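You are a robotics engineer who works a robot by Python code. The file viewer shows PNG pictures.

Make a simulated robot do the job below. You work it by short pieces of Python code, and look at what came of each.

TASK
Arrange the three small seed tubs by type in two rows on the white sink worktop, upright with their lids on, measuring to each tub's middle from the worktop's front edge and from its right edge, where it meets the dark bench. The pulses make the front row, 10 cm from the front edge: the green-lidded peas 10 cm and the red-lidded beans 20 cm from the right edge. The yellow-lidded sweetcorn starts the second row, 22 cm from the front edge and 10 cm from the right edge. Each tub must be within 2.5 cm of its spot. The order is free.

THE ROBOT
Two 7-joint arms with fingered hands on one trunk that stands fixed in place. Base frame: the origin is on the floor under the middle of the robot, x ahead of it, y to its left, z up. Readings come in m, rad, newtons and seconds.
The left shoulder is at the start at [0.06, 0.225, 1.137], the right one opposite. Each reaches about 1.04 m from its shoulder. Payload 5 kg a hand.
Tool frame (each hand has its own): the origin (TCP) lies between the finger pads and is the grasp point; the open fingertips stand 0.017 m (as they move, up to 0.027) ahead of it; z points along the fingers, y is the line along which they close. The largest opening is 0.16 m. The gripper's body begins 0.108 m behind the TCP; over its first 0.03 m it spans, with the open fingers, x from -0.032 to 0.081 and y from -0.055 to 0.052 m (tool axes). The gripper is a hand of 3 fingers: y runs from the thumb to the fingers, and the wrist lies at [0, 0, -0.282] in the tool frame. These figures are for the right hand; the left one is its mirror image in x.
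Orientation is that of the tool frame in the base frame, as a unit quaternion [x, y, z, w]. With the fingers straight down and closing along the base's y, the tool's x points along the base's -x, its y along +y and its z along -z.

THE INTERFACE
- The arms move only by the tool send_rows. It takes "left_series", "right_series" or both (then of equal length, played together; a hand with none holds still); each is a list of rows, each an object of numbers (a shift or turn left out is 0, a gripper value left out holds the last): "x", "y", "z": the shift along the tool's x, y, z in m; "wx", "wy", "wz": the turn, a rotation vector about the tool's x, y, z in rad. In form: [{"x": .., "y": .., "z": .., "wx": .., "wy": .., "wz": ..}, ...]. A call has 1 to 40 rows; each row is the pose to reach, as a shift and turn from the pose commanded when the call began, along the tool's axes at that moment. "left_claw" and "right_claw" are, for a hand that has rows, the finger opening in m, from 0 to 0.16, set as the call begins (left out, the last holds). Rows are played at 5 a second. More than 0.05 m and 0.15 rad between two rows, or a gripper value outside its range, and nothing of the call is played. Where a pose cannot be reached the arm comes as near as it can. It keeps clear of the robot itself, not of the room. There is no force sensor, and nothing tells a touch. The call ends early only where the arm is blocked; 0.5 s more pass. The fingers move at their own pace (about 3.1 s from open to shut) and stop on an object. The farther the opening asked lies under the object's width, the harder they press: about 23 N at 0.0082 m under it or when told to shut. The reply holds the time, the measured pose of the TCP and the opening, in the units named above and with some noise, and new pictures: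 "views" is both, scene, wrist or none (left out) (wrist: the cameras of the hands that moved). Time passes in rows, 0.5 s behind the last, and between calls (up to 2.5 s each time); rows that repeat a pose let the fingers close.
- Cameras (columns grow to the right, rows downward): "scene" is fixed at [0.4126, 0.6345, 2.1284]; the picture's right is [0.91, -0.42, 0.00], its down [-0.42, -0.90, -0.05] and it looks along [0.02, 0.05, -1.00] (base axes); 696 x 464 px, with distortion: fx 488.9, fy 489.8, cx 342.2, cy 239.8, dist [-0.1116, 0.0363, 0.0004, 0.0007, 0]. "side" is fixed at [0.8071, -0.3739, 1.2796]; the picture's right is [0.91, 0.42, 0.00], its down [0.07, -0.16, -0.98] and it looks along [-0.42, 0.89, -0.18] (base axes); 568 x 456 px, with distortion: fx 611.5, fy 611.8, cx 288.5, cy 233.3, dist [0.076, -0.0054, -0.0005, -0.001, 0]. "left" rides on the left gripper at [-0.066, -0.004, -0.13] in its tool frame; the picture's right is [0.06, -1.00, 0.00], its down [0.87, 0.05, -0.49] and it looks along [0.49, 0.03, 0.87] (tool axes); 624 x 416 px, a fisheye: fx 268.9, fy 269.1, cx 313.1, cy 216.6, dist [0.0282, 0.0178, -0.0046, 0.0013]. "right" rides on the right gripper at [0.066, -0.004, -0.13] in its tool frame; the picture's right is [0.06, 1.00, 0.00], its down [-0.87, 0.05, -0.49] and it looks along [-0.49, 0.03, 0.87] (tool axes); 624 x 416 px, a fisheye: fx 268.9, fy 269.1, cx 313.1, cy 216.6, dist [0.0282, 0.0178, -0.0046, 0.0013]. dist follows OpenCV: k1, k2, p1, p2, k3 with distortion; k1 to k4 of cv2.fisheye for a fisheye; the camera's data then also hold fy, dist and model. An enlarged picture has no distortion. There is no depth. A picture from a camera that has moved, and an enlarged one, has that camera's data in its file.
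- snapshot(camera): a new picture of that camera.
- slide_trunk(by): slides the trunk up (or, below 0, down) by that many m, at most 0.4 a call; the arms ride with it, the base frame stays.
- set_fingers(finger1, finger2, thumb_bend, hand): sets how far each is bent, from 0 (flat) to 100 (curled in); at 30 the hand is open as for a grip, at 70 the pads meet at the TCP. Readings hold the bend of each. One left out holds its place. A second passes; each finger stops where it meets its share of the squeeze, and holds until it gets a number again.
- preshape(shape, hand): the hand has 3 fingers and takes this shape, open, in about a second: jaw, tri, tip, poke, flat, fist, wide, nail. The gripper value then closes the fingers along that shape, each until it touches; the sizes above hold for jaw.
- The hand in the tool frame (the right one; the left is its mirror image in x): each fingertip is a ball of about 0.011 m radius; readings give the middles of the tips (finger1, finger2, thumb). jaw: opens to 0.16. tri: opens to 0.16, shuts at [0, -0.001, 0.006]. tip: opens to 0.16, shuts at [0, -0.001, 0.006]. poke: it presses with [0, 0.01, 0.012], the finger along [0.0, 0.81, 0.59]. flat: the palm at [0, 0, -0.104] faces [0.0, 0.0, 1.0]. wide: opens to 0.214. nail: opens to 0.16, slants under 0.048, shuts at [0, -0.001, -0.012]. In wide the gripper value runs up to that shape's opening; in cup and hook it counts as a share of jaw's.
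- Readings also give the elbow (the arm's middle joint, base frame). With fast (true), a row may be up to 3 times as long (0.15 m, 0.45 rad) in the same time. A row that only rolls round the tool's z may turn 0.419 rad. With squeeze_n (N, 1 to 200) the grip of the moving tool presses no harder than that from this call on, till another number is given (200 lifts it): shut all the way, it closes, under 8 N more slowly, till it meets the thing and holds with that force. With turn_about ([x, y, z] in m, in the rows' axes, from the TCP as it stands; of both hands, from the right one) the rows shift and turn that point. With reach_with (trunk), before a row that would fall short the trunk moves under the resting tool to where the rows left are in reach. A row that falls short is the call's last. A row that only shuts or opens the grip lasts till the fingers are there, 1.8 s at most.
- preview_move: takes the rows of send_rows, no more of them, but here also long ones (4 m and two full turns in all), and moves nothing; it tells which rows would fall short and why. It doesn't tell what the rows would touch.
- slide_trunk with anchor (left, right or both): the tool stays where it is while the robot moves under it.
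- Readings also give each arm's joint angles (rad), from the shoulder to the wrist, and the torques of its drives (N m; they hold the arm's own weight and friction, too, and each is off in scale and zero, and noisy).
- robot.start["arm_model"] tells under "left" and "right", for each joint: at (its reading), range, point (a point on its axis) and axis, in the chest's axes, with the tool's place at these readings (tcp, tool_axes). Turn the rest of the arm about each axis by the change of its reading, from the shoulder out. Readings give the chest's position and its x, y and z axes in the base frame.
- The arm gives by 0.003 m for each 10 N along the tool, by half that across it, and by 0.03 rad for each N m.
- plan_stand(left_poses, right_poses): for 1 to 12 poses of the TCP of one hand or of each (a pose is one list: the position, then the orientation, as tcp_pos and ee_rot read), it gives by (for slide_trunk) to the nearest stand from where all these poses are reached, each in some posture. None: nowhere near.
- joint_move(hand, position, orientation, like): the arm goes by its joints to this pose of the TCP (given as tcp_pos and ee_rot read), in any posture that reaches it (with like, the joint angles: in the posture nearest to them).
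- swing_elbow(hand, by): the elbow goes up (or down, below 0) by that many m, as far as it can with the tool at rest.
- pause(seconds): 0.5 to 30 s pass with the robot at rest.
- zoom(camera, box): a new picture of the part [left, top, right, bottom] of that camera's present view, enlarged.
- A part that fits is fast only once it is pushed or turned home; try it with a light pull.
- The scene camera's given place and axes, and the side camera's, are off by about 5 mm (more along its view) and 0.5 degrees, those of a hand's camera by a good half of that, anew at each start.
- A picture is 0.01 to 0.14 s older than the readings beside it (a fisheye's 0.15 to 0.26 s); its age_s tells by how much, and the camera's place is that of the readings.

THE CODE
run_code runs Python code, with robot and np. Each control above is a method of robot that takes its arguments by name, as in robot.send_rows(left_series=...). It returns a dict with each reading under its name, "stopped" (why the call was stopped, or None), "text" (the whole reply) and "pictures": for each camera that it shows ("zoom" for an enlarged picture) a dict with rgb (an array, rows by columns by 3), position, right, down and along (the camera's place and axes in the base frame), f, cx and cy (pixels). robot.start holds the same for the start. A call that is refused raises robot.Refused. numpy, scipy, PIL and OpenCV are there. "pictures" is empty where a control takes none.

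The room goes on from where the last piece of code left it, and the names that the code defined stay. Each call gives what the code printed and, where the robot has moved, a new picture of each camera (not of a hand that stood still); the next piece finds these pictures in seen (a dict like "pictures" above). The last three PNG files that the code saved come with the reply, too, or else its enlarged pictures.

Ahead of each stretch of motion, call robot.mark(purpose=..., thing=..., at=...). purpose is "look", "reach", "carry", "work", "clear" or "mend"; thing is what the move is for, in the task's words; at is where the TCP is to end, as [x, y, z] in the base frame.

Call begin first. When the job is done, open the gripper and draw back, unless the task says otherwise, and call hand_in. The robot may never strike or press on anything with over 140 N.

Request:
begin()

```text
The code runs in /workdir/runs/start0.
t: 0.0
left_tcp_pos: [0.4098, 0.467, 1.2394]
left_ee_rot: [-0.001, 1.0, 0.0, 0.001]
left_gripper_width: 0.1598
left_shape: jaw
left_bend: [30.0, 30.0, 30.0]
left_fingertips: [[-0.0149, 0.0911, 0.0056], [0.015, 0.0905, 0.0066], [0.0003, -0.0915, 0.0053]]
left_joint angles: [0.307, -0.091, 0.087, 1.665, -0.906, 1.794, 0.806]
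left_joint torques: [-2.57, -10.03, 4.82, -7.0, -0.11, 0.15, -0.02]
left_elbow: [0.063, 0.3615, 1.5181]
right_tcp_pos: [0.5316, 0.0296, 1.2157]
right_ee_rot: [0.0, 1.0, 0.0, 0.0]
right_gripper_width: 0.1601
right_shape: jaw
right_bend: [30.0, 30.0, 30.0]
right_fingertips: [[0.0152, 0.0897, 0.0074], [-0.0149, 0.0907, 0.007], [0.0003, -0.0923, 0.0045]]
right_joint angles: [-0.576, 0.52, 0.08, 1.365, -0.857, 1.773, -1.407]
right_joint torques: [-6.2, -20.62, 2.97, -9.37, 0.21, -0.08, 0.05]
right_elbow: [0.2519, -0.2157, 1.4934]
trunk travel left (down, up): [-0.525, 0.065]
chest position: [-0.0004, 0.0156, 1.1385]
chest axes: [[1.0, 0.0004, -0.0004], [-0.0004, 0.9999, -0.0143], [0.0004, 0.0143, 0.9999]]
at 0 s; pictures: scene, right, left, side
```

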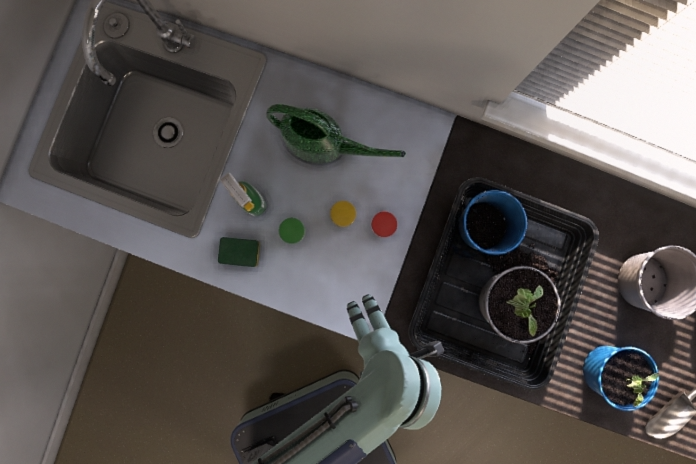

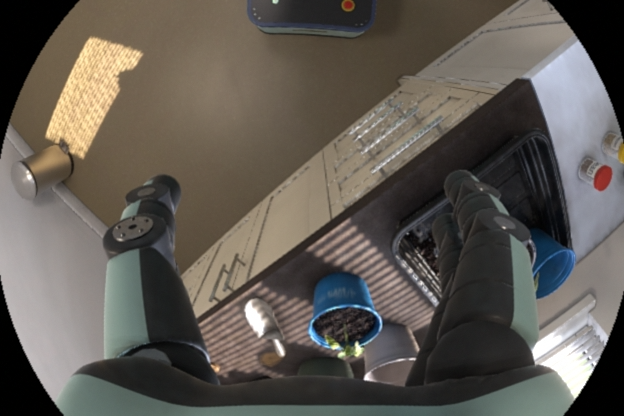

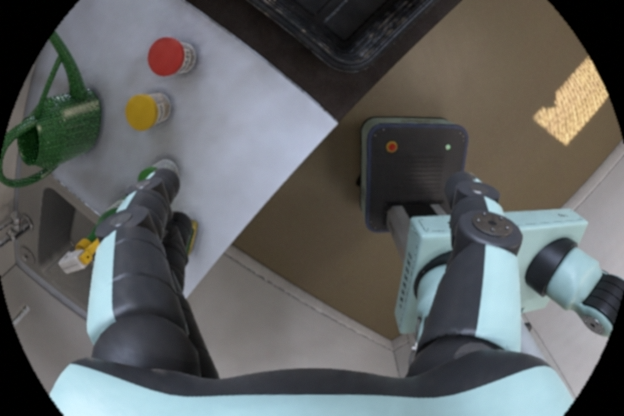

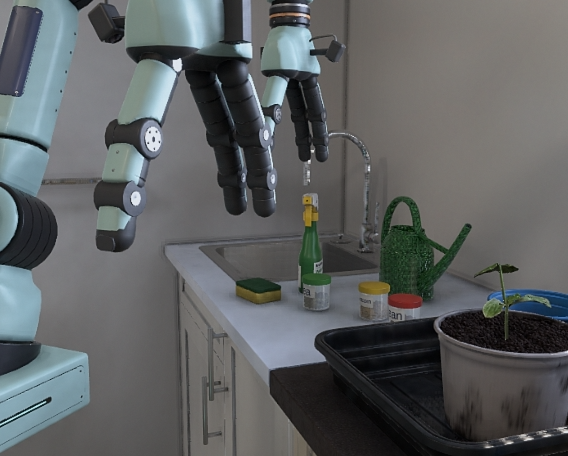

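```python
import numpy as np, cv2, json
from PIL import Image
S=robot.start
print(S.keys())
for k,v in S['pictures'].items():
    print(k,{a:(b if a!='rgb' else b.shape) for a,b in v.items()})
print(S['arm_model'])
z1=robot.zoom(camera='scene',box=[250,160,450,360])
z2=robot.zoom(camera='side',box=[220,240,450,400])
for z in (z1,z2):
    print({a:(b if a!='rgb' else b.shape) for a,b in z['pictures']['zoom'].items()})
```

```text
dict_keys(['stopped', 'text', 't', 'left_tcp_pos', 'left_ee_rot', 'left_gripper_width', 'left_shape', 'left_bend', 'left_fingertips', 'left_joint angles', 'left_joint torques', 'left_elbow', 'right_tcp_pos', 'right_ee_rot', 'right_gripper_width', 'right_shape', 'right_bend', 'right_fingertips', 'right_joint angles', 'right_joint torques', 'right_elbow', 'trunk travel left (down, up)', 'chest position', 'chest axes', 'pictures', 'arm_model'])
scene {'position': array([0.4126, 0.6345, 2.1284]), 'right': array([ 0.9056, -0.4242,  0.    ]), 'down': array([-0.4236, -0.9044, -0.0508]), 'along': array([ 0.0216,  0.046 , -0.9987]), 'f': 488.9, 'cx': 342.2, 'cy': 239.8, 'fy': 489.8, 'dist': array([-0.1116,  0.0363,  0.0004,  0.0007,  0.    ]), 'model': 'radial', 'age_s': 0.037, 'rgb': (464, 696, 3)}
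right {'position': array([0.4653, 0.0235, 1.3444]), 'right': array([-0.0614,  0.9981, -0.0012]), 'down': array([0.8691, 0.054 , 0.4917]), 'along': array([ 0.4908,  0.0292, -0.8708]), 'f': 268.9, 'cx': 313.1, 'cy': 216.6, 'fy': 269.1, 'dist': array([ 0.0282,  0.0178, -0.0046,  0.0013]), 'model': 'fisheye', 'age_s': 0.216, 'rgb': (416, 624, 3)}
left {'position': array([0.4746, 0.4644, 1.3694]), 'right': array([-0.0612, -0.9982,  0.0018]), 'down': array([-0.8705,  0.0541,  0.4893]), 'along': array([-0.4885,  0.0284, -0.8721]), 'f': 268.9, 'cx': 313.1, 'cy': 216.6, 'fy': 269.1, 'dist': array([ 0.0282,  0.0178, -0.0046,  0.0013]), 'model': 'fisheye', 'age_s': 0.227, 'rgb': (416, 624, 3)}
side {'position': array([ 0.8071, -0.3739,  1.2796]), 'right': array([0.9057, 0.4239, 0.    ]), 'down': array([ 0.0745, -0.1592, -0.9844]), 'along': array([-0.4173,  0.8916, -0.1758]), 'f': 611.5, 'cx': 288.5, 'cy': 233.3, 'fy': 611.8, 'dist': array([ 0.076 , -0.0054, -0.0005, -0.001 ,  0.    ]), 'model': 'radial', 'age_s': 0.039, 'rgb': (456, 568, 3)}
{'left': {'at': [0.30788, -0.09041, 0.08796, 1.66435, -0.906, 1.79507, 0.80687], 'range': [[-2.25147, 2.25147], [-1.46608, 2.05949], [-2.56563, 2.56563], [0.03491, 2.56563], [-2.86234, 2.86234], [-2.86234, 2.86234], [-3.00197, 3.00197]], 'point': [[0.0596, 0.1523, -0.1601], [0.0595, 0.2086, 0.0011], [0.0491, 0.245, 0.1155], [0.0627, 0.3391, 0.3829], [0.1732, 0.3749, 0.4113], [0.4077, 0.4242, 0.3933], [0.4079, 0.4261, 0.3233]], 'axis': [[-0.0004, 0.3295, 0.9442], [-0.303, 0.8998, -0.3141], [0.0864, -0.3023, -0.9493], [-0.2184, 0.9239, -0.3141], [-0.9759, -0.2052, 0.0749], [-0.6015, 0.611, 0.5147], [-0.0031, -0.0265, 0.9997]], 'slides': [False, False, False, False, False, False, False], 'tcp': [0.4085, 0.4317, 0.1117], 'tool_axes': [[-1.0, -0.0014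, -0.0032], [-0.0014, 0.9997, 0.0265], [0.0031, 0.0265, -0.9997]]}, 'right': {'at': [-0.57561, 0.52011, 0.07959, 1.36537, -0.85748, 1.77256, -1.40656], 'range': [[-2.25147, 2.25147], [-1.46608, 2.05949], [-2.56563, 2.56563], [0.03491, 2.56563], [-2.86234, 2.86234], [-2.86234, 2.86234], [-3.00197, 3.00197]], 'point': [[0.0596, -0.1802, -0.1649], [0.0595, -0.241, -0.0053], [0.1097, -0.2478, 0.104], [0.2534, -0.2372, 0.3486], [0.349, -0.1709, 0.3762], [0.53, -0.014, 0.3569], [0.5301, -0.012, 0.2869]], 'axis': [[0.0004, 0.3563, -0.9344], [-0.5445, 0.7838, 0.2986], [0.4166, -0.0564, 0.9074], [-0.6006, 0.7322, 0.3212], [0.7531, 0.653, -0.0804], [-0.1395, 0.8683, -0.476], [0.0014, 0.0283, -0.9996]], 'slides': [False, False, False, False, False, False, False], 'tcp': [0.5304, -0.0061, 0.0753], 'tool_axes': [[-1.0, 0.0016, -0.0014], [0.0016, 0.9996, 0.0283], [0.0014, 0.0283, -0.9996]]}}
{'position': array([0.4126, 0.6345, 2.1284]), 'right': array([ 0.9056, -0.4242,  0.    ]), 'down': array([-0.4236, -0.9044, -0.0508]), 'along': array([ 0.0216,  0.046 , -0.9987]), 'f': 1114.5, 'cx': 329.9, 'cy': 183.1, 'age_s': 0.037, 'rgb': (460, 696, 3)}
{'position': array([ 0.8071, -0.3739,  1.2796]), 'right': array([0.9057, 0.4239, 0.    ]), 'down': array([ 0.0745, -0.1592, -0.9844]), 'along': array([-0.4173,  0.8916, -0.1758]), 'f': 1515.5, 'cx': 169.3, 'cy': 12.8, 'age_s': 0.039, 'rgb': (453, 568, 3)}
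at 0 s; pictures: 002_zoom.png, 003_zoom.png
```

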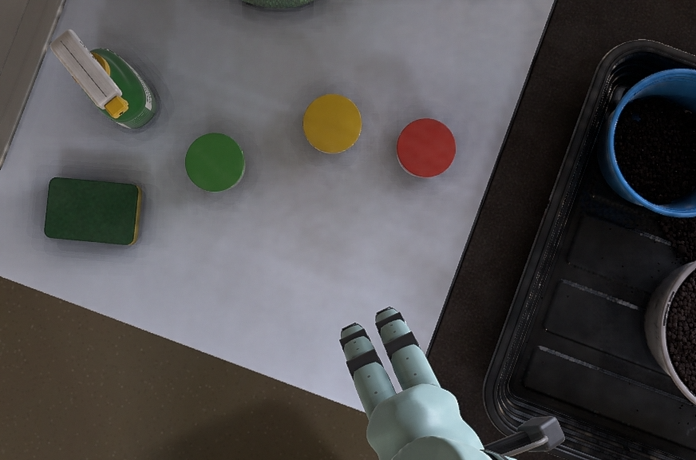

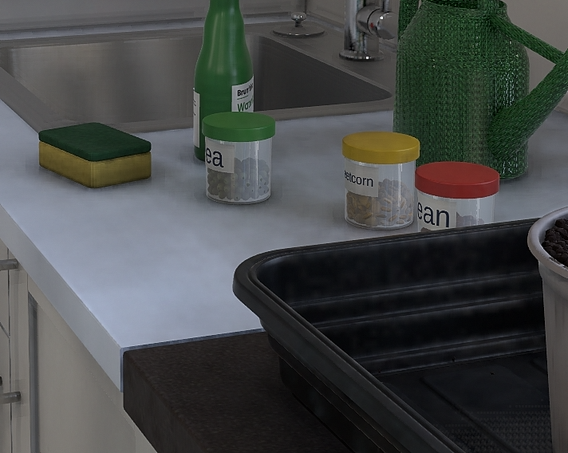

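```python
def ray(c,u,v):
    m=c.get('model',None)
    f=c['f']; fy=c.get('fy',f)
    K=np.array([[f,0,c['cx']],[0,fy,c['cy']],[0,0,1.]])
    p=np.array([[[u,v]]],float)
    if m=='fisheye':
        q=cv2.fisheye.undistortPoints(p,K,np.array(c['dist'],float))[0,0]
    elif m=='radial':
        q=cv2.undistortPointsIter(p,K,np.array(c['dist'],float),None,None,(3,100,1e-10))[0,0]
    else:
        q=np.array([(u-c['cx'])/f,(v-c['cy'])/fy])
    d=q[0]*np.array(c['right'])+q[1]*np.array(c['down'])+np.array(c['along'])
    return np.array(c['position'],float),d/np.linalg.norm(d)
def proj(c,P):
    P=np.atleast_2d(P)-np.array(c['position'])
    X=np.stack([P@np.array(c['right']),P@np.array(c['down']),P@np.array(c['along'])],1)
    f=c['f']; fy=c.get('fy',f)
    K=np.array([[f,0,c['cx']],[0,fy,c['cy']],[0,0,1.]])
    m=c.get('model',None)
    if m=='fisheye':
        return cv2.fisheye.projectPoints(X[None],np.zeros(3),np.zeros(3),K,np.array(c['dist'],float))[0][0]
    if m=='radial':
        return cv2.projectPoints(X,np.zeros(3),np.zeros(3),K,np.array(c['dist'],float))[0][:,0]
    return np.stack([X[:,0]/X[:,2]*f+c['cx'],X[:,1]/X[:,2]*fy+c['cy']],1)
def onz(c,u,v,z):
    o,d=ray(c,u,v); return o+d*(z-o[2])/d[2]
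def tri(rs):
    A=np.zeros((3,3));b=np.zeros(3)
    for o,d in rs:
        M=np.eye(3)-np.outer(d,d);A+=M;b+=M@o
    P=np.linalg.solve(A,b)
    return P,[np.linalg.norm(np.cross(P-o,d)) for o,d in rs]
Z1=z1['pictures']['zoom'];Z2=z2['pictures']['zoom']
SC,SI,L0,R0=[S['pictures'][k] for k in('scene','side','left','right')]
for n,a,b,l in [('green',(214.5,162),(238.5,120),None),('yellow',(332,123),(381,141),(141,112)),('red',(426,147.5),(457.5,172),(166,56.5))]:
    print(n,tri([ray(Z1,*a),ray(Z2,*b)]))
    if l: print('  ',tri([ray(Z1,*a),ray(Z2,*b),ray(L0,*l)]),tri([ray(Z1,*a),ray(L0,*l)]))
print('corner',tri([ray(Z2,121,348),ray(L0,338,123),ray(R0,529,78)]))
z3=robot.zoom(camera='left',box=[100,10,380,210])
z4=robot.zoom(camera='side',box=[290,255,430,340])
z5=robot.zoom(camera='scene',box=[150,90,480,360])
```

```text
green (array([0.33913611, 0.75913637, 0.97042432]), [np.float64(0.0010658166706984773), np.float64(0.0010658166706983367)])
yellow (array([0.46700243, 0.74399823, 0.97050023]), [np.float64(0.0007873542779407774), np.float64(0.0007873542779406713)])
   (array([0.46543987, 0.74428799, 0.97036466]), [np.float64(0.0009730063315625417), np.float64(0.002196168270278723), np.float64(0.0029233645812949006)]) (array([0.46437217, 0.74337596, 0.97194082]), [np.float64(0.0018265140279046532), np.float64(0.0018265140279047545)])
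red (array([0.54476379, 0.67917884, 0.97170535]), [np.float64(0.0008479392404323565), np.float64(0.0008479392404322864)])
   (array([0.54272385, 0.68000488, 0.97108371]), [np.float64(0.0016509322433072506), np.float64(0.002645461855838077), np.float64(0.0038379509722295674)]) (array([0.54122469, 0.67914206, 0.97265029]), [np.float64(0.002605471556546732), np.float64(0.002605471556546829)])
corner (array([0.39591089, 0.42504359, 0.90322521]), [np.float64(0.004232980919479316), np.float64(0.001051086781892222), np.float64(0.004143743858289207)])
at 0 s; pictures: 004_zoom.png, 005_zoom.png, 006_zoom.png
```

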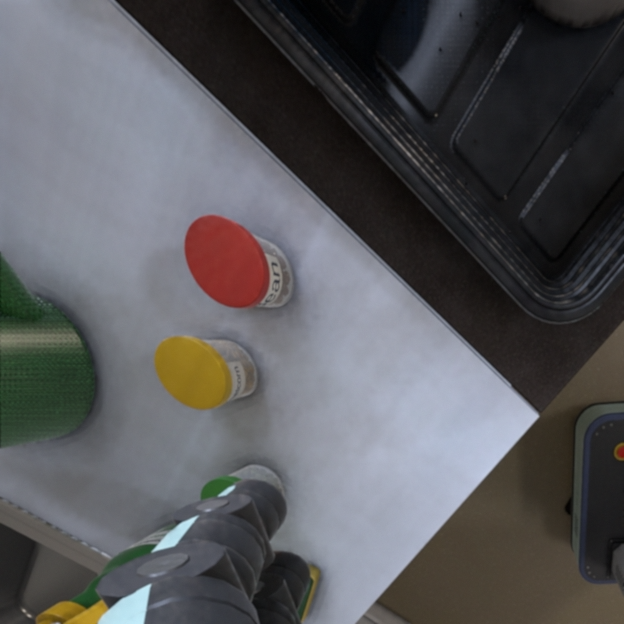

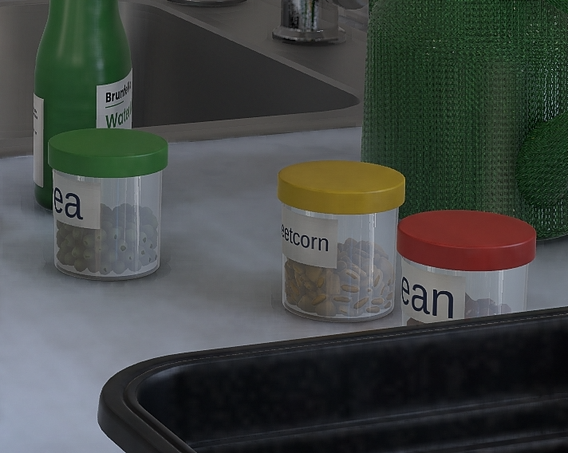

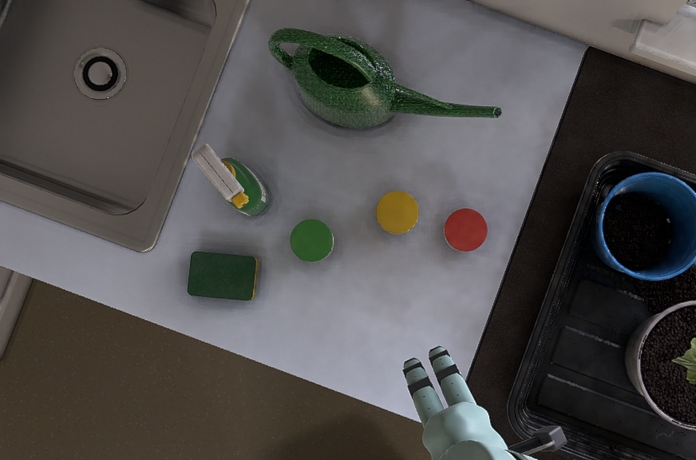

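```python
Z3,Z4,Z5=[z['pictures']['zoom'] for z in (z3,z4,z5)]
def edge(c,p0,p1,n=40,w=7):
    g=cv2.GaussianBlur(c['rgb'].astype(np.float32).mean(2),(0,0),0.8)
    p0=np.array(p0,float);p1=np.array(p1,float);t=(p1-p0)/np.linalg.norm(p1-p0);nn=np.array([-t[1],t[0]])
    out=[]
    from scipy.ndimage import map_coordinates
    for s in np.linspace(0,1,n):
        p=p0+(p1-p0)*s; ks=np.arange(-w,w+.01,.25)
        v=map_coordinates(g,[p[1]+ks*nn[1],p[0]+ks*nn[0]],order=1)
        k=np.argmax(np.abs(np.gradient(v))); out.append(p+ks[k]*nn)
    return np.array(out)
def fit(P):
    m=P.mean(0);u,s,vt=np.linalg.svd(P-m);d=vt[0];return m,d,np.abs((P-m)@vt[1]).max()
for zt in (0.90,0.905):
  for nm,c,fe,re in [('scene',Z5,((5,265),(405,415)),((582,55),(472,368))),('left',Z3,((362,618),(534,420)),((125,10),(530,405)))]:
    F=np.array([onz(c,*p,zt)[:2] for p in edge(c,*fe)]);Rr=np.array([onz(c,*p,zt)[:2] for p in edge(c,*re)])
    f=fit(F);r=fit(Rr)
    s=np.linalg.solve(np.c_[f[1],-r[1]],r[0]-f[0]);C=f[0]+s[0]*f[1]
    print(zt,nm,'corner',C.round(4),'front',np.degrees(np.arctan2(f[1][1],f[1][0])).round(2),f[2].round(4),'right',np.degrees(np.arctan2(r[1][1],r[1][0])).round(2),r[2].round(4))
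  print(onz(Z2,121,348,zt),onz(Z2,262,331,zt),onz(Z2,0,205,zt))
# tub base & heights from side zoom
for nm,P,px in [('green',[0.339,0.759],dict(top=(107.5,139),lidl=(48,150),lidr=(168,150),bl=(55,262),br=(160,262),bot=(107,279),lidbot=(107,177))),('yellow',[0.466,0.744],dict(top=(341,176),lidl=(278,185),lidr=(405,185),bl=(283,300),br=(396,300),bot=(340,322),lidbot=(341,215)))]:
    for k,p in px.items():
        o,d=ray(Z4,*p); v=np.array(P)-o[:2]; t=(v@d[:2])/(d[:2]@d[:2])
        if k in('bot','lidbot'): t-= (0.027 if k=='bot' else 0.0305)/np.linalg.norm(d[:2])
        Q=o+t*d; print(nm,k,Q.round(4),np.linalg.norm(Q[:2]-P).round(4))
```

```text
0.9 scene corner [0.3957 0.4192] front -45.43 0.0007 right -135.4 0.0006
0.9 left corner [0.3959 0.4228] front -44.99 0.0004 right -134.97 0.0011
[0.39262335 0.43914072 0.9       ] [0.46345678 0.50352676 0.9       ] [0.16438849 0.6665693  0.9       ]
0.905 scene corner [0.3957 0.4201] front -45.43 0.0007 right -135.4 0.0006
0.905 left corner [0.3968 0.4232] front -44.99 0.0004 right -134.97 0.0011
[0.39808273 0.42843154 0.905     ] [0.46798317 0.4919695  0.905     ] [0.17285414 0.65286449 0.905     ]
green top [0.3401 0.7595 0.9719] 0.0012
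green lidl [0.3126 0.7473 0.966 ] 0.0289
green lidr [0.3687 0.7704 0.9668] 0.0318
green bl [0.316  0.749  0.9071] 0.0251
green br [0.3655 0.7693 0.9079] 0.0285
green bot [0.3507 0.7346 0.9067] 0.027
green lidbot [0.3516 0.7312 0.9602] 0.0305
yellow top [0.4674 0.7444 0.9707] 0.0014
yellow lidl [0.439  0.735  0.9652] 0.0285
yellow lidr [0.4967 0.7525 0.9676] 0.0318
yellow bl [0.4423 0.7362 0.9078] 0.0249
yellow br [0.4941 0.7518 0.9103] 0.0292
yellow bot [0.4764 0.7189 0.9066] 0.0271
yellow lidbot [0.4767 0.7154 0.9599] 0.0306
at 0 s; pictures: none, as the robot has not moved
```

```python
from scipy.spatial.transform import Rotation as Rot
C=np.array([0.397,0.4225]);A=np.array([-1,1])/2**.5;B=np.array([1,1])/2**.5;ZT=0.906
def ab(P): return np.array([(np.array(P[:2])-C)@A,(np.array(P[:2])-C)@B]).round(4)
def W(a,b,z): return np.r_[C+a*A+b*B,z]
for n,p,q in [('spout',(405,153.5),(468,226)),('can handle top',(280,108),(402,197)),('spray nozzle',(249,207),(308,200)),('spray back',(226,177),(313,195))]:
    P,e=tri([ray(SC,*p),ray(SI,*q)]);print(n,P.round(3),ab(P),np.round(e,3))
for n,p,z in [('bottle front',(262,210),0.92),('bottle right',(270,195),0.92),('sponge r1',(257,257),0.94),('sponge r2',(254,299),0.94),('can front',(360,130),0.92),('can front2',(320,120),0.92),('spout root',(398,112),0.97)]:
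    P=onz(Z5,*p,z);print(n,P.round(3),ab(P))
tubs={'green':np.array([0.338,0.7595]),'yellow':np.array([0.4655,0.744]),'red':np.array([0.543,0.680])}
spots={'green':(0.10,0.10),'red':(0.20,0.10),'yellow':(0.10,0.22)}
for k in tubs: print(k,ab(tubs[k]),W(*spots[k],ZT))
R_down=Rot.from_quat([0,1,0,0])
def ori(yaw): return Rot.from_euler('z',yaw)*R_down
YAW=-np.pi/4
cmd={'p':np.array(S['left_tcp_pos'],float),'R':Rot.from_quat(S['left_ee_rot'])}
def mkrows(poses):
    rows=[]
    for p,R in poses:
        d=cmd['R'].inv().apply(np.array(p)-cmd['p']);w=(cmd['R'].inv()*R).as_rotvec()
        rows.append(dict(x=float(d[0]),y=float(d[1]),z=float(d[2]),wx=float(w[0]),wy=float(w[1]),wz=float(w[2])))
    return rows
ps=[]
for k in ('green','red','yellow'):
    ps+=[(np.r_[tubs[k],1.04],ori(YAW)),(np.r_[tubs[k],0.943],ori(YAW)),(np.r_[tubs[k],1.04],ori(YAW)),(W(*spots[k],1.04),ori(YAW)),(W(*spots[k],0.943),ori(YAW)),(W(*spots[k],1.04),ori(YAW))]
print(robot.preview_move(left_series=mkrows(ps))['text'])
```

```text
spout [0.633 0.792 1.092] [0.0944 0.4288] [0.003 0.003]
can handle top [0.443 0.994 1.114] [0.372  0.4365] [0.009 0.009]
spray nozzle [0.289 0.826 1.119] [0.3615 0.2093] [0.002 0.002]
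spray back [0.27  0.904 1.121] [0.4298 0.2504] [0.001 0.001]
bottle front [0.287 0.836 0.92 ] [0.3706 0.2148]
bottle right [0.307 0.852 0.92 ] [0.3672 0.24  ]
sponge r1 [0.254 0.773 0.94 ] [0.3496 0.1466]
sponge r2 [0.224 0.719 0.94 ] [0.3323 0.0876]
can front [0.47  0.884 0.92 ] [0.2742 0.378 ]
can front2 [0.422 0.923 0.92 ] [0.3359 0.3718]
spout root [0.529 0.874 0.97 ] [0.2261 0.4122]
green [0.28   0.1966] [0.397      0.56392136 0.906     ]
yellow [0.1789 0.2758] [0.48185281 0.64877417 0.906     ]
red [0.0788 0.2853] [0.32628932 0.63463203 0.906     ]
every row is in reach
left fingertips at the last pose, as now bent (base frame): [[0.556, 0.701, 1.034], [0.535, 0.722, 1.034], [0.416, 0.582, 1.035]]
at 0 s; pictures: scene, side
```

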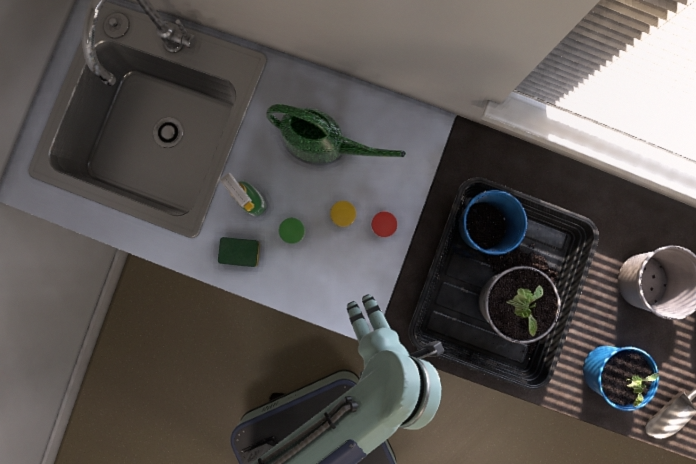

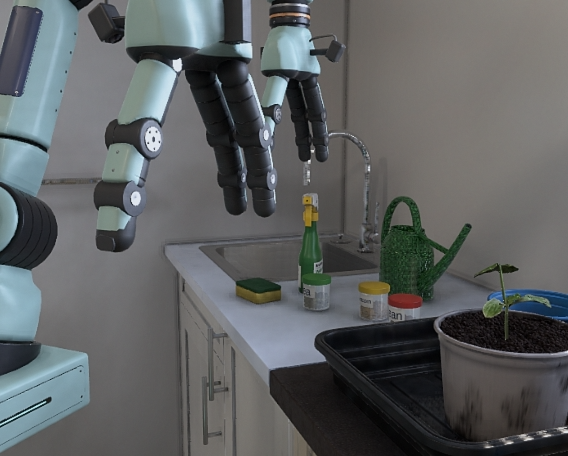

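```python
from scipy.spatial.transform import Slerp
from scipy.special import comb
def bez(ctrl,n=400):
    ctrl=np.array(ctrl,float);k=len(ctrl)-1;t=np.linspace(0,1,n)[:,None]
    return sum(comb(k,i)*t**i*(1-t)**(k-i)*ctrl[i] for i in range(k+1))
def timed(dense,R1,vmax=0.04,nmin=4,rot_by=0.85):
    s=np.r_[0,np.cumsum(np.linalg.norm(np.diff(dense,axis=0),axis=1))];Lg=s[-1]
    ang=(cmd['R'].inv()*R1).magnitude()
    n=int(max(nmin,np.ceil(1.5*Lg/vmax),np.ceil(1.5*ang/0.13/rot_by)))
    sl=Slerp([0,1],Rot.concatenate([cmd['R'],R1]));out=[]
    sm=lambda u:3*u*u-2*u**3
    for i in range(1,n+1):
        u=i/n;p=np.array([np.interp(sm(u)*Lg,s,dense[:,j]) for j in range(3)])
        out.append((p,sl(sm(min(1,u/rot_by)))))
    return out
def show(r):
    print('stopped',r['stopped'],'t',r['t'])
    for k in('left_tcp_pos','left_ee_rot','left_gripper_width','left_bend','left_fingertips','left_elbow','left_joint angles'): print(k,r[k])
    print('cmd',cmd['p'].round(4))
def play(poses,**kw):
    r=robot.send_rows(left_series=mkrows(poses),**kw)
    cmd['p'],cmd['R']=np.array(poses[-1][0]),poses[-1][1]
    show(r);return r
g=tubs['green'];end=np.r_[g,1.015]
robot.mark(purpose='reach',thing='green-lidded pea tub',at=[*g,0.943])
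r=play(timed(bez([cmd['p'],np.r_[g+[0.015,-0.03],1.15],end]),ori(YAW)),left_claw=0.095)
```

```text
stopped None t 4.2
left_tcp_pos [0.3378, 0.757, 1.014]
left_ee_rot [0.382, 0.924, 0.001, 0.002]
left_gripper_width 0.0954
left_bend [46.0, 46.0, 47.0]
left_fingertips [[-0.0151, 0.0579, 0.0071], [0.0152, 0.0569, 0.0067], [-0.0004, -0.0603, 0.0047]]
left_elbow [0.1615, 0.4636, 1.4473]
left_joint angles [0.775, 0.304, -0.288, 1.496, -0.447, 1.222, -0.546]
cmd [0.338  0.7595 1.015 ]
at 4 s; pictures: scene, left, side
```

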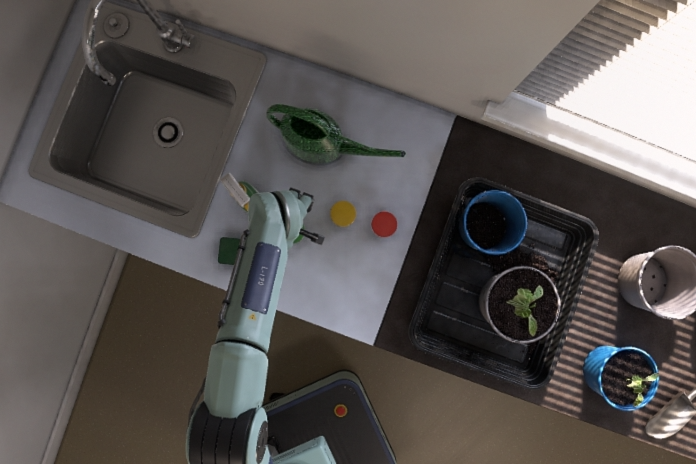

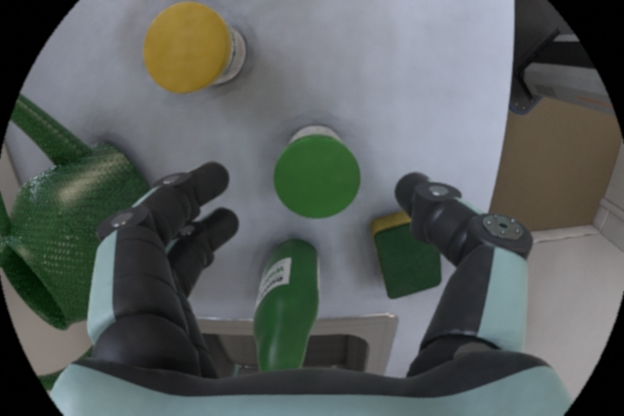

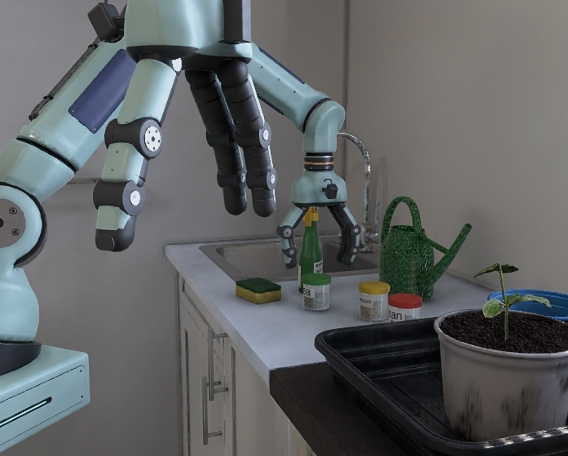

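```python
def lid(c,name,guess,z=0.971):
    hsv=cv2.cvtColor(c['rgb'],cv2.COLOR_RGB2HSV).astype(int);h,s,v=hsv[...,0],hsv[...,1],hsv[...,2]
    m={'green':(h>45)&(h<75)&(s>110)&(v>50),'yellow':(h>15)&(h<32)&(s>150)&(v>70),'red':((h<6)|(h>172))&(s>130)&(v>70)}[name].astype(np.uint8)
    m=cv2.morphologyEx(m,cv2.MORPH_OPEN,np.ones((3,3),np.uint8))
    n,lab,st,ce=cv2.connectedComponentsWithStats(m)
    u=proj(c,np.r_[guess[:2],z])[0]
    i=min([i for i in range(1,n) if st[i,4]>100],key=lambda i:np.linalg.norm(ce[i]-u))
    cn=max(cv2.findContours((lab==i).astype(np.uint8),cv2.RETR_EXTERNAL,cv2.CHAIN_APPROX_NONE)[0],key=len)[:,0]
    P=np.array([onz(c,*p,z)[:2] for p in cn.astype(float)])
    # use the arc on the far side from the camera (top rim only), fixed radius too
    m0=P.mean(0);d=m0-np.array(c['position'])[:2]
    from scipy.optimize import least_squares
    f=least_squares(lambda x:np.linalg.norm(P-x[:2],axis=1)-x[2],np.r_[m0,0.03],loss='soft_l1',f_scale=0.0005).x
    Q=P[(P-m0)@d>-0.1*0.03*np.linalg.norm(d)]
    f2=least_squares(lambda x:np.linalg.norm(Q-x[:2],axis=1)-x[2],np.r_[m0,0.03],loss='soft_l1',f_scale=0.0005).x
    return f.round(4),f2.round(4)
Lc=seen['left']
print(lid(Lc,'green',tubs['green']),lid(Lc,'yellow',tubs['yellow']))
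for zt in (0.906,):
    F=np.array([onz(Lc,*p,zt)[:2] for p in edge(Lc,(513,75),(496,185))]);print([ab(p) for p in F[::8]])
print(ab(onz(seen['scene'],373.5,345,ZT)))
z=robot.zoom(camera='side',box=[260,190,380,320])
```

```text
(array([0.3346, 0.7588, 0.0289]), array([0.3344, 0.7591, 0.0287])) (array([0.4602, 0.745 , 0.0291]), array([0.4611, 0.7461, 0.0282]))
[array([ 0.201 , -0.0023]), array([ 0.224 , -0.0026]), array([ 0.2474, -0.0024]), array([ 0.2715, -0.0021]), array([ 0.2965, -0.002 ])]
[-0.0023 -0.0001]
at 4 s; pictures: 011_zoom.png
```

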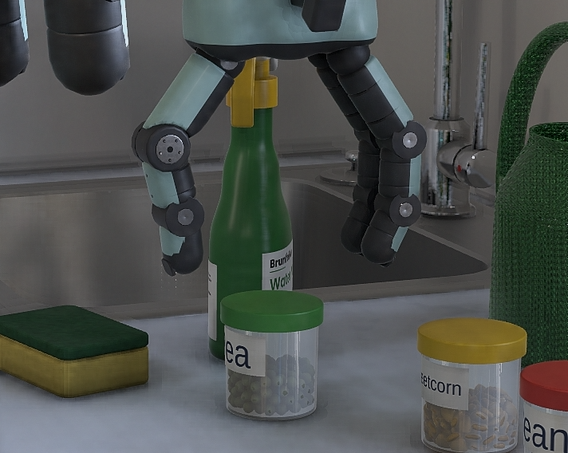

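```python
Rm=Rot.from_quat(r['left_ee_rot']);tips=np.array(r['left_tcp_pos'])+Rm.apply(r['left_fingertips'])
print(proj(Lc,tips))
g=np.array([0.3355,0.760]);ZG=0.941
robot.mark(purpose='reach',thing='green-lidded pea tub',at=[*g,ZG])
r=play(timed(bez([cmd['p'],np.r_[g,0.99],np.r_[g,ZG]]),ori(YAW),vmax=0.025))
r=play([(cmd['p'],cmd['R'])],left_claw=0.0,squeeze_n=12)
z=robot.zoom(camera='side',box=[260,210,380,330])
```

```text
[[212.49541055 179.46225286]
 [224.67273308 224.9512503 ]
 [418.38950893 192.97316611]]
stopped None t 5.7
left_tcp_pos [0.3343, 0.7576, 0.9409]
left_ee_rot [0.381, 0.925, 0.0, 0.002]
left_gripper_width 0.0954
left_bend [46.0, 46.0, 47.0]
left_fingertips [[-0.0151, 0.0579, 0.0071], [0.0152, 0.0569, 0.0067], [-0.0004, -0.0603, 0.0047]]
left_elbow [0.1788, 0.4854, 1.422]
left_joint angles [0.817, 0.391, -0.286, 1.569, -0.356, 1.025, -0.51]
cmd [0.3355 0.76   0.941 ]
stopped None t 8.4
left_tcp_pos [0.3345, 0.7572, 0.9407]
left_ee_rot [0.381, 0.925, 0.0, 0.002]
left_gripper_width 0.0449
left_bend [60.0, 59.0, 58.0]
left_fingertips [[-0.0146, 0.0302, 0.0066], [0.0145, 0.033, 0.007], [0.0001, -0.0362, 0.0052]]
left_elbow [0.1812, 0.4824, 1.4241]
left_joint angles [0.815, 0.389, -0.286, 1.571, -0.356, 1.023, -0.508]
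cmd [0.3355 0.76   0.941 ]
at 8 s; pictures: scene, left, side, 014_zoom.png
```

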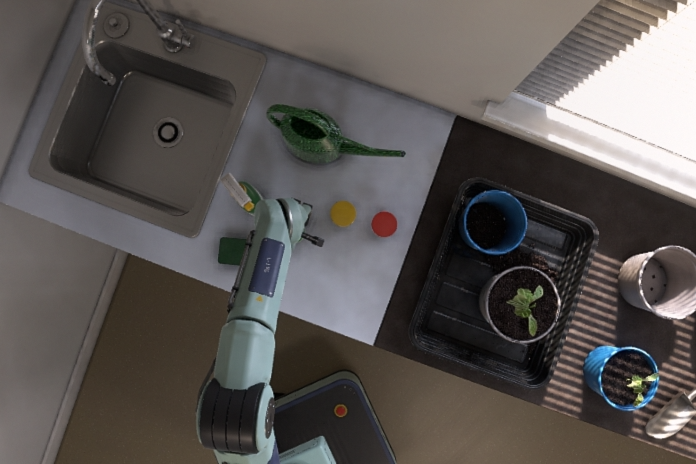

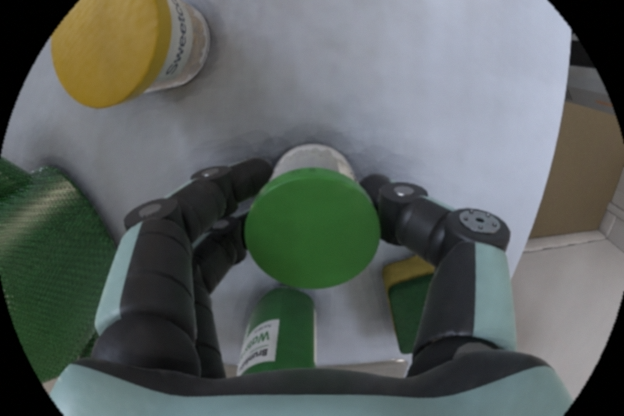

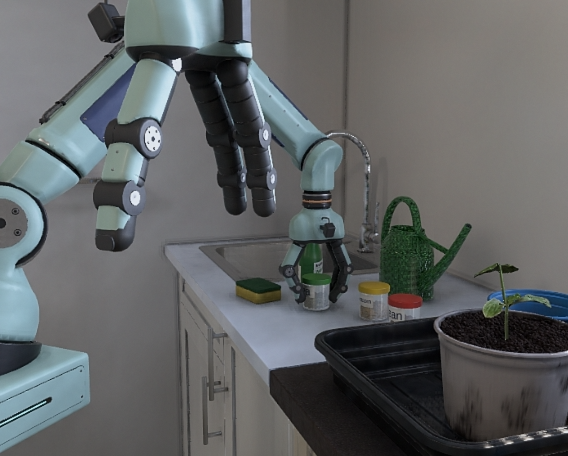

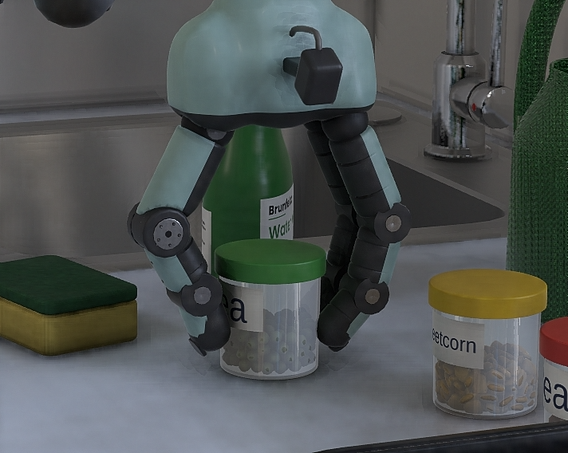

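```python
cmd['p']=cmd['p']+np.array([-0.001,-0.0026,0])   # bookkeeping: steady offset of my estimate from the readings
def arc(p0,p1,h,rad=0.04):
    p0=np.array(p0,float);p1=np.array(p1,float)
    t0=np.r_[p0[:2],h];t1=np.r_[p1[:2],h];d=t1-t0;Lh=np.linalg.norm(d);d/=Lh;rh=min(rad*1.3,Lh/2)
    r0=min(rad,h-p0[2]);r1=min(rad,h-p1[2]);up=np.array([0,0,1.])
    segs=[bez([p0,t0-up*r0],20),bez([t0-up*r0,t0,t0+d*rh],60),bez([t0+d*rh,t1-d*rh],20),bez([t1-d*rh,t1,t1-up*r1],60),bez([t1-up*r1,p1],20)]
    D=np.vstack(segs);keep=np.r_[True,np.linalg.norm(np.diff(D,axis=0),axis=1)>1e-7]
    return D[keep]
def held(r):
    T=np.array(r['left_fingertips'])[:,:2]
    c=np.linalg.solve(2*(T[1:]-T[0]),(T[1:]**2).sum(1)-(T[0]**2).sum())
    return Rot.from_quat(r['left_ee_rot']).apply(np.r_[c,0])[:2]
off=held(r);print(off)
tg=W(*spots['green'],ZG);tg[:2]-=off
robot.mark(purpose='carry',thing='green-lidded pea tub',at=list(tg))
r=play(timed(arc(cmd['p'],tg,ZG+0.05,0.035),ori(YAW),vmax=0.033))
z=robot.zoom(camera='side',box=[220,230,360,370])
```

```text
[-0.00267741  0.00164542]
stopped None t 11.3
left_tcp_pos [0.4019, 0.5637, 0.9427]
left_ee_rot [0.381, 0.925, -0.002, 0.001]
left_gripper_width 0.0448
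left_bend [60.0, 59.0, 58.0]
left_fingertips [[-0.0146, 0.0302, 0.0066], [0.0145, 0.033, 0.007], [0.0001, -0.0362, 0.0052]]
left_elbow [0.1747, 0.4197, 1.4703]
left_joint angles [0.447, 0.241, -0.264, 1.99, -0.543, 0.827, 0.105]
cmd [0.3997 0.5623 0.941 ]
at 11 s; pictures: scene, left, side, 017_zoom.png
```

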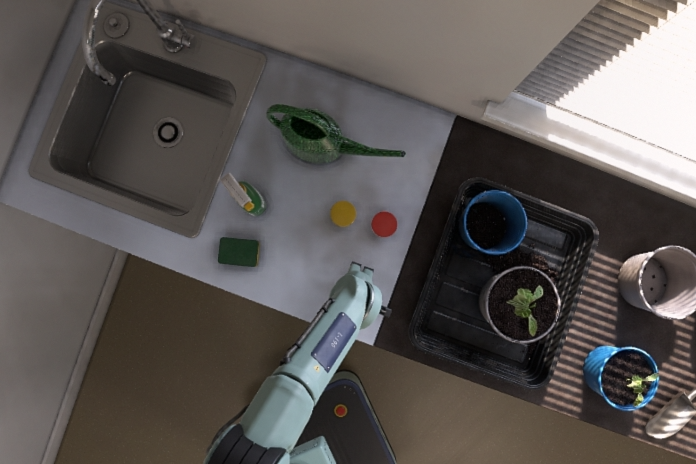

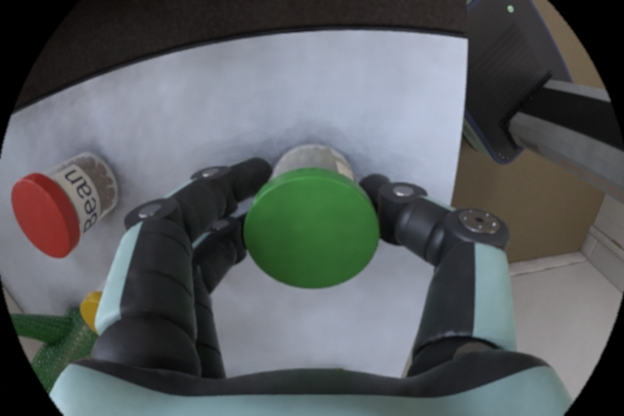

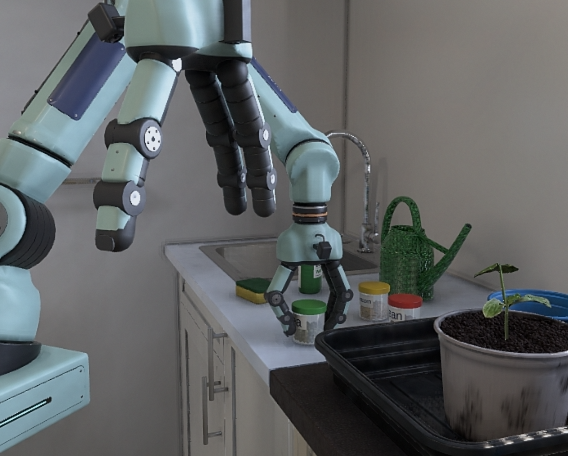

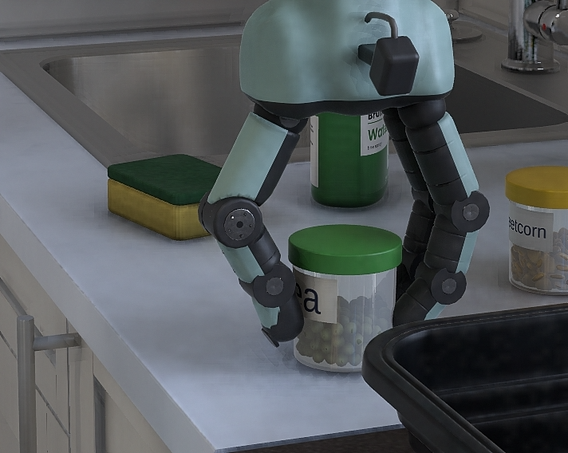

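```python
Lc=seen['left']
l=lid(Lc,'green',W(0.1,0.1,0),0.972);print(l,ab(l[0]))
print('front',[ab(onz(Lc,*p,ZT)) for p in edge(Lc,(467,45),(453,195))[::8]])
print('right',[ab(onz(Lc,*p,ZT)) for p in np.vstack([edge(Lc,(440,33),(300,31),5),edge(Lc,(200,46),(100,75),5)])])
print('red',lid(Lc,'red',tubs['red']))
```

```text
(array([0.4007, 0.5667, 0.0299]), array([0.4009, 0.5666, 0.0301])) [0.0993 0.1046]
front [array([0.0083, 0.0011]), array([0.0285, 0.001 ]), array([0.049 , 0.0012]), array([0.0701, 0.0016]), array([0.0924, 0.0018])]
right [array([0.0041, 0.021 ]), array([0.0043, 0.0438]), array([0.004 , 0.0651]), array([0.004 , 0.0855]), array([0.0042, 0.1056]), array([0.0043, 0.1661]), array([0.0039, 0.1837]), array([0.0041, 0.2026]), array([0.0041, 0.2232]), array([0.0041, 0.2463])]
red (array([0.5318, 0.6713, 0.0323]), array([0.5353, 0.6765, 0.0277]))
at 11 s; pictures: none, as the robot has not moved
```

```python
r=play([(cmd['p']-[0,0,0.002],cmd['R'])])
robot.mark(purpose='clear',thing='green-lidded pea tub',at=[*cmd['p'][:2],1.015])
r=play([(cmd['p'],cmd['R'])],left_claw=0.095)
g=np.array([0.5405,0.680])
robot.mark(purpose='reach',thing='red-lidded bean tub',at=[*g,ZG])
r=play(timed(arc(cmd['p'],np.r_[g,1.01],1.03,0.03),ori(YAW),vmax=0.038))
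Lc=seen['left']
```

```text
stopped None t 11.9
left_tcp_pos [0.401, 0.5633, 0.94]
left_ee_rot [0.381, 0.925, -0.001, 0.002]
left_gripper_width 0.0448
left_bend [60.0, 59.0, 58.0]
left_fingertips [[-0.0146, 0.0302, 0.0066], [0.0145, 0.033, 0.007], [0.0001, -0.0362, 0.0052]]
left_elbow [0.1751, 0.4184, 1.4714]
left_joint angles [0.449, 0.244, -0.264, 1.993, -0.541, 0.819, 0.106]
cmd [0.3997 0.5623 0.939 ]
stopped None t 13.7
left_tcp_pos [0.401, 0.5631, 0.9398]
left_ee_rot [0.381, 0.925, -0.001, 0.002]
left_gripper_width 0.0946
left_bend [47.0, 46.0, 47.0]
left_fingertips [[-0.0149, 0.0579, 0.0074], [0.0151, 0.0582, 0.0073], [0.0003, -0.0595, 0.0049]]
left_elbow [0.1751, 0.4184, 1.4714]
left_joint angles [0.449, 0.244, -0.264, 1.993, -0.539, 0.819, 0.106]
cmd [0.3997 0.5623 0.939 ]
stopped None t 16.3
left_tcp_pos [0.5389, 0.6799, 1.0105]
left_ee_rot [0.382, 0.924, -0.001, 0.001]
left_gripper_width 0.095
left_bend [47.0, 46.0, 47.0]
left_fingertips [[-0.0149, 0.0579, 0.0074], [0.0151, 0.0582, 0.0073], [0.0003, -0.0595, 0.0049]]
left_elbow [0.2685, 0.4527, 1.396]
left_joint angles [0.522, 0.552, -0.195, 1.189, -0.59, 1.4, -0.237]
cmd [0.5405 0.68   1.01  ]
at 16 s; pictures: scene, left, side
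```

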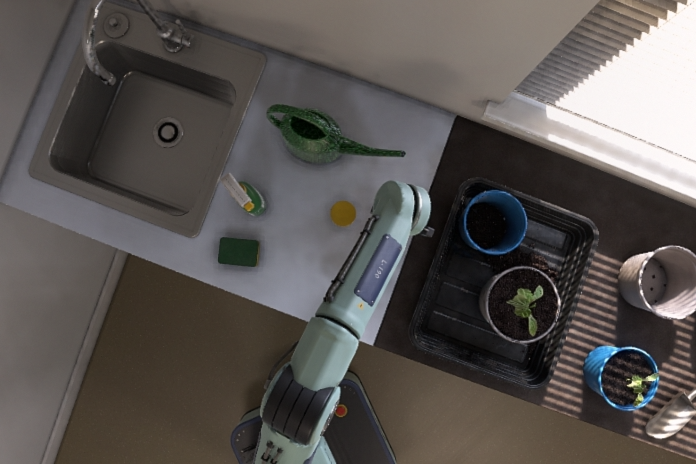

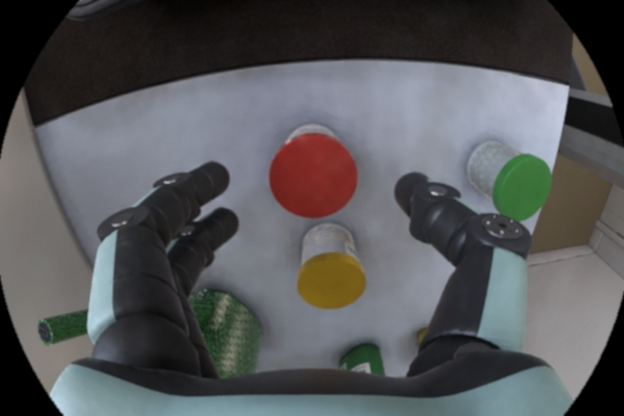

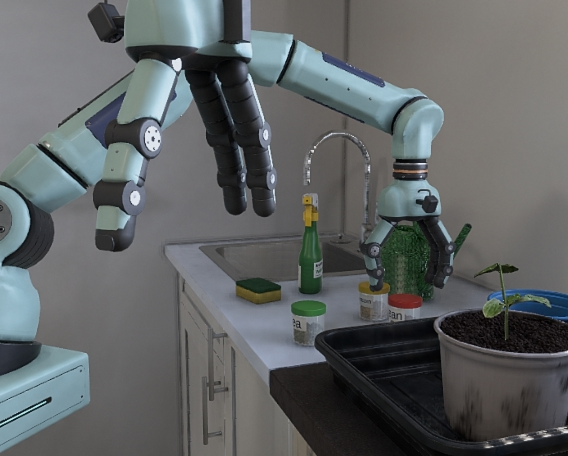

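```python
Lc=seen['left']
l=lid(Lc,'red',tubs['red']);print(l,'yellow',lid(Lc,'yellow',tubs['yellow']))
g=l[0][:2]+np.array([0.0005,0.0]);assert np.linalg.norm(g-tubs['red'])<0.01
robot.mark(purpose='reach',thing='red-lidded bean tub',at=[*g,ZG])
r=play(timed(bez([cmd['p'],np.r_[g,0.99],np.r_[g,ZG]]),ori(YAW),vmax=0.025))
r=play([(cmd['p'],cmd['R'])],left_claw=0.0,squeeze_n=12)
z=robot.zoom(camera='side',box=[345,230,465,350])
```

```text
(array([0.5407, 0.6814, 0.0293]), array([0.5405, 0.6816, 0.0291])) yellow (array([0.4661, 0.7423, 0.0303]), array([0.464 , 0.7442, 0.0283]))
stopped None t 17.8
left_tcp_pos [0.5406, 0.6826, 0.9404]
left_ee_rot [0.382, 0.924, 0.0, 0.001]
left_gripper_width 0.0949
left_bend [47.0, 46.0, 47.0]
left_fingertips [[-0.0149, 0.0579, 0.0074], [0.0151, 0.0582, 0.0073], [0.0003, -0.0595, 0.0049]]
left_elbow [0.2826, 0.4664, 1.372]
left_joint angles [0.56, 0.623, -0.19, 1.251, -0.527, 1.227, -0.178]
cmd [0.5412 0.6814 0.941 ]
stopped None t 20.3
left_tcp_pos [0.5407, 0.6826, 0.9405]
left_ee_rot [0.382, 0.924, 0.0, 0.001]
left_gripper_width 0.0449
left_bend [59.0, 58.0, 59.0]
left_fingertips [[-0.015, 0.032, 0.0059], [0.0147, 0.0346, 0.0068], [-0.0001, -0.0344, 0.0045]]
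left_elbow [0.2826, 0.4664, 1.372]
left_joint angles [0.56, 0.623, -0.19, 1.253, -0.527, 1.227, -0.176]
cmd [0.5412 0.6814 0.941 ]
at 20 s; pictures: scene, left, side, 025_zoom.png
```

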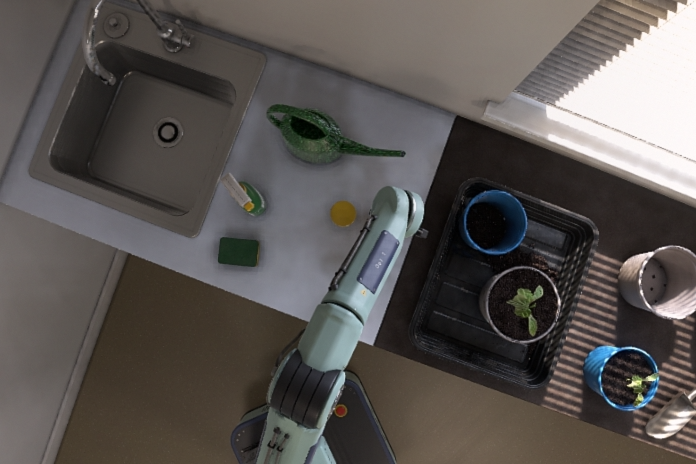

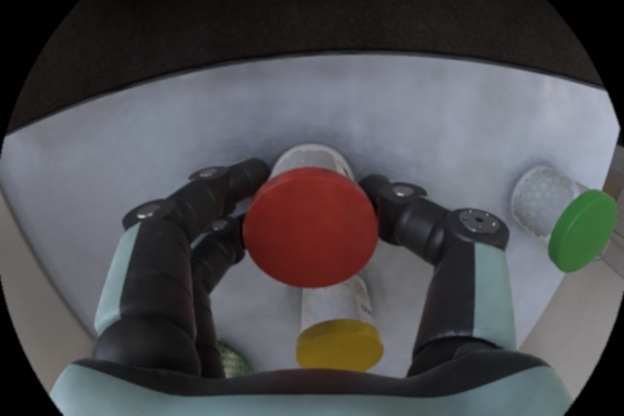

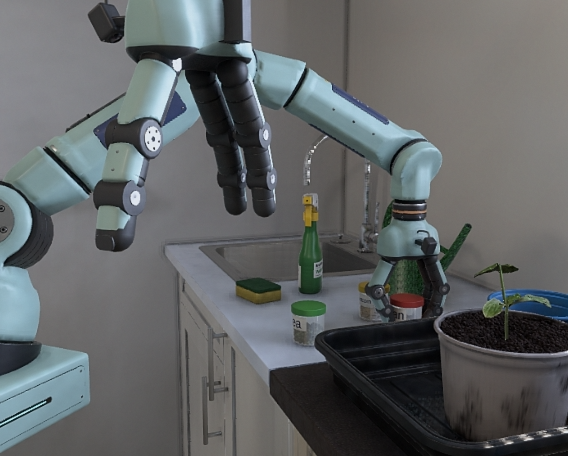

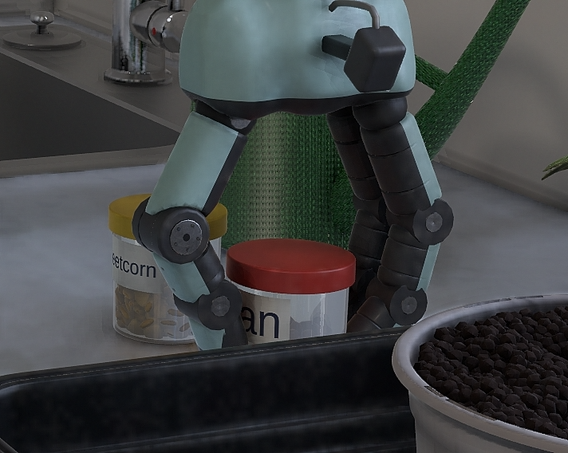

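```python
off=held(r);print(off)
tg=W(0.201,0.099,ZG-0.002);tg[:2]-=off
robot.mark(purpose='carry',thing='red-lidded bean tub',at=list(tg))
r=play(timed(arc(cmd['p'],tg,ZG+0.09,0.04),ori(YAW),vmax=0.036))
z=robot.zoom(camera='side',box=[220,230,360,370])
Lc=robot.snapshot(camera='left')['pictures']['left']
l=lid(Lc,'red',tg,0.971);print(l,ab(l[0]))
```

```text
[-0.00111816  0.00265909]
stopped None t 23.9
left_tcp_pos [0.3263, 0.6326, 0.9406]
left_ee_rot [0.382, 0.924, 0.001, 0.001]
left_gripper_width 0.0447
left_bend [59.0, 58.0, 59.0]
left_fingertips [[-0.015, 0.032, 0.0059], [0.0147, 0.0346, 0.0068], [0.0002, -0.0342, 0.005]]
left_elbow [0.1477, 0.4298, 1.4717]
left_joint angles [0.641, 0.197, -0.297, 1.981, -0.457, 0.805, -0.178]
cmd [0.326 0.632 0.939]
(array([0.3288, 0.6343, 0.0297]), array([0.3282, 0.6347, 0.0292])) [0.198  0.1015]
at 24 s; pictures: scene, left, side, 028_zoom.png
```

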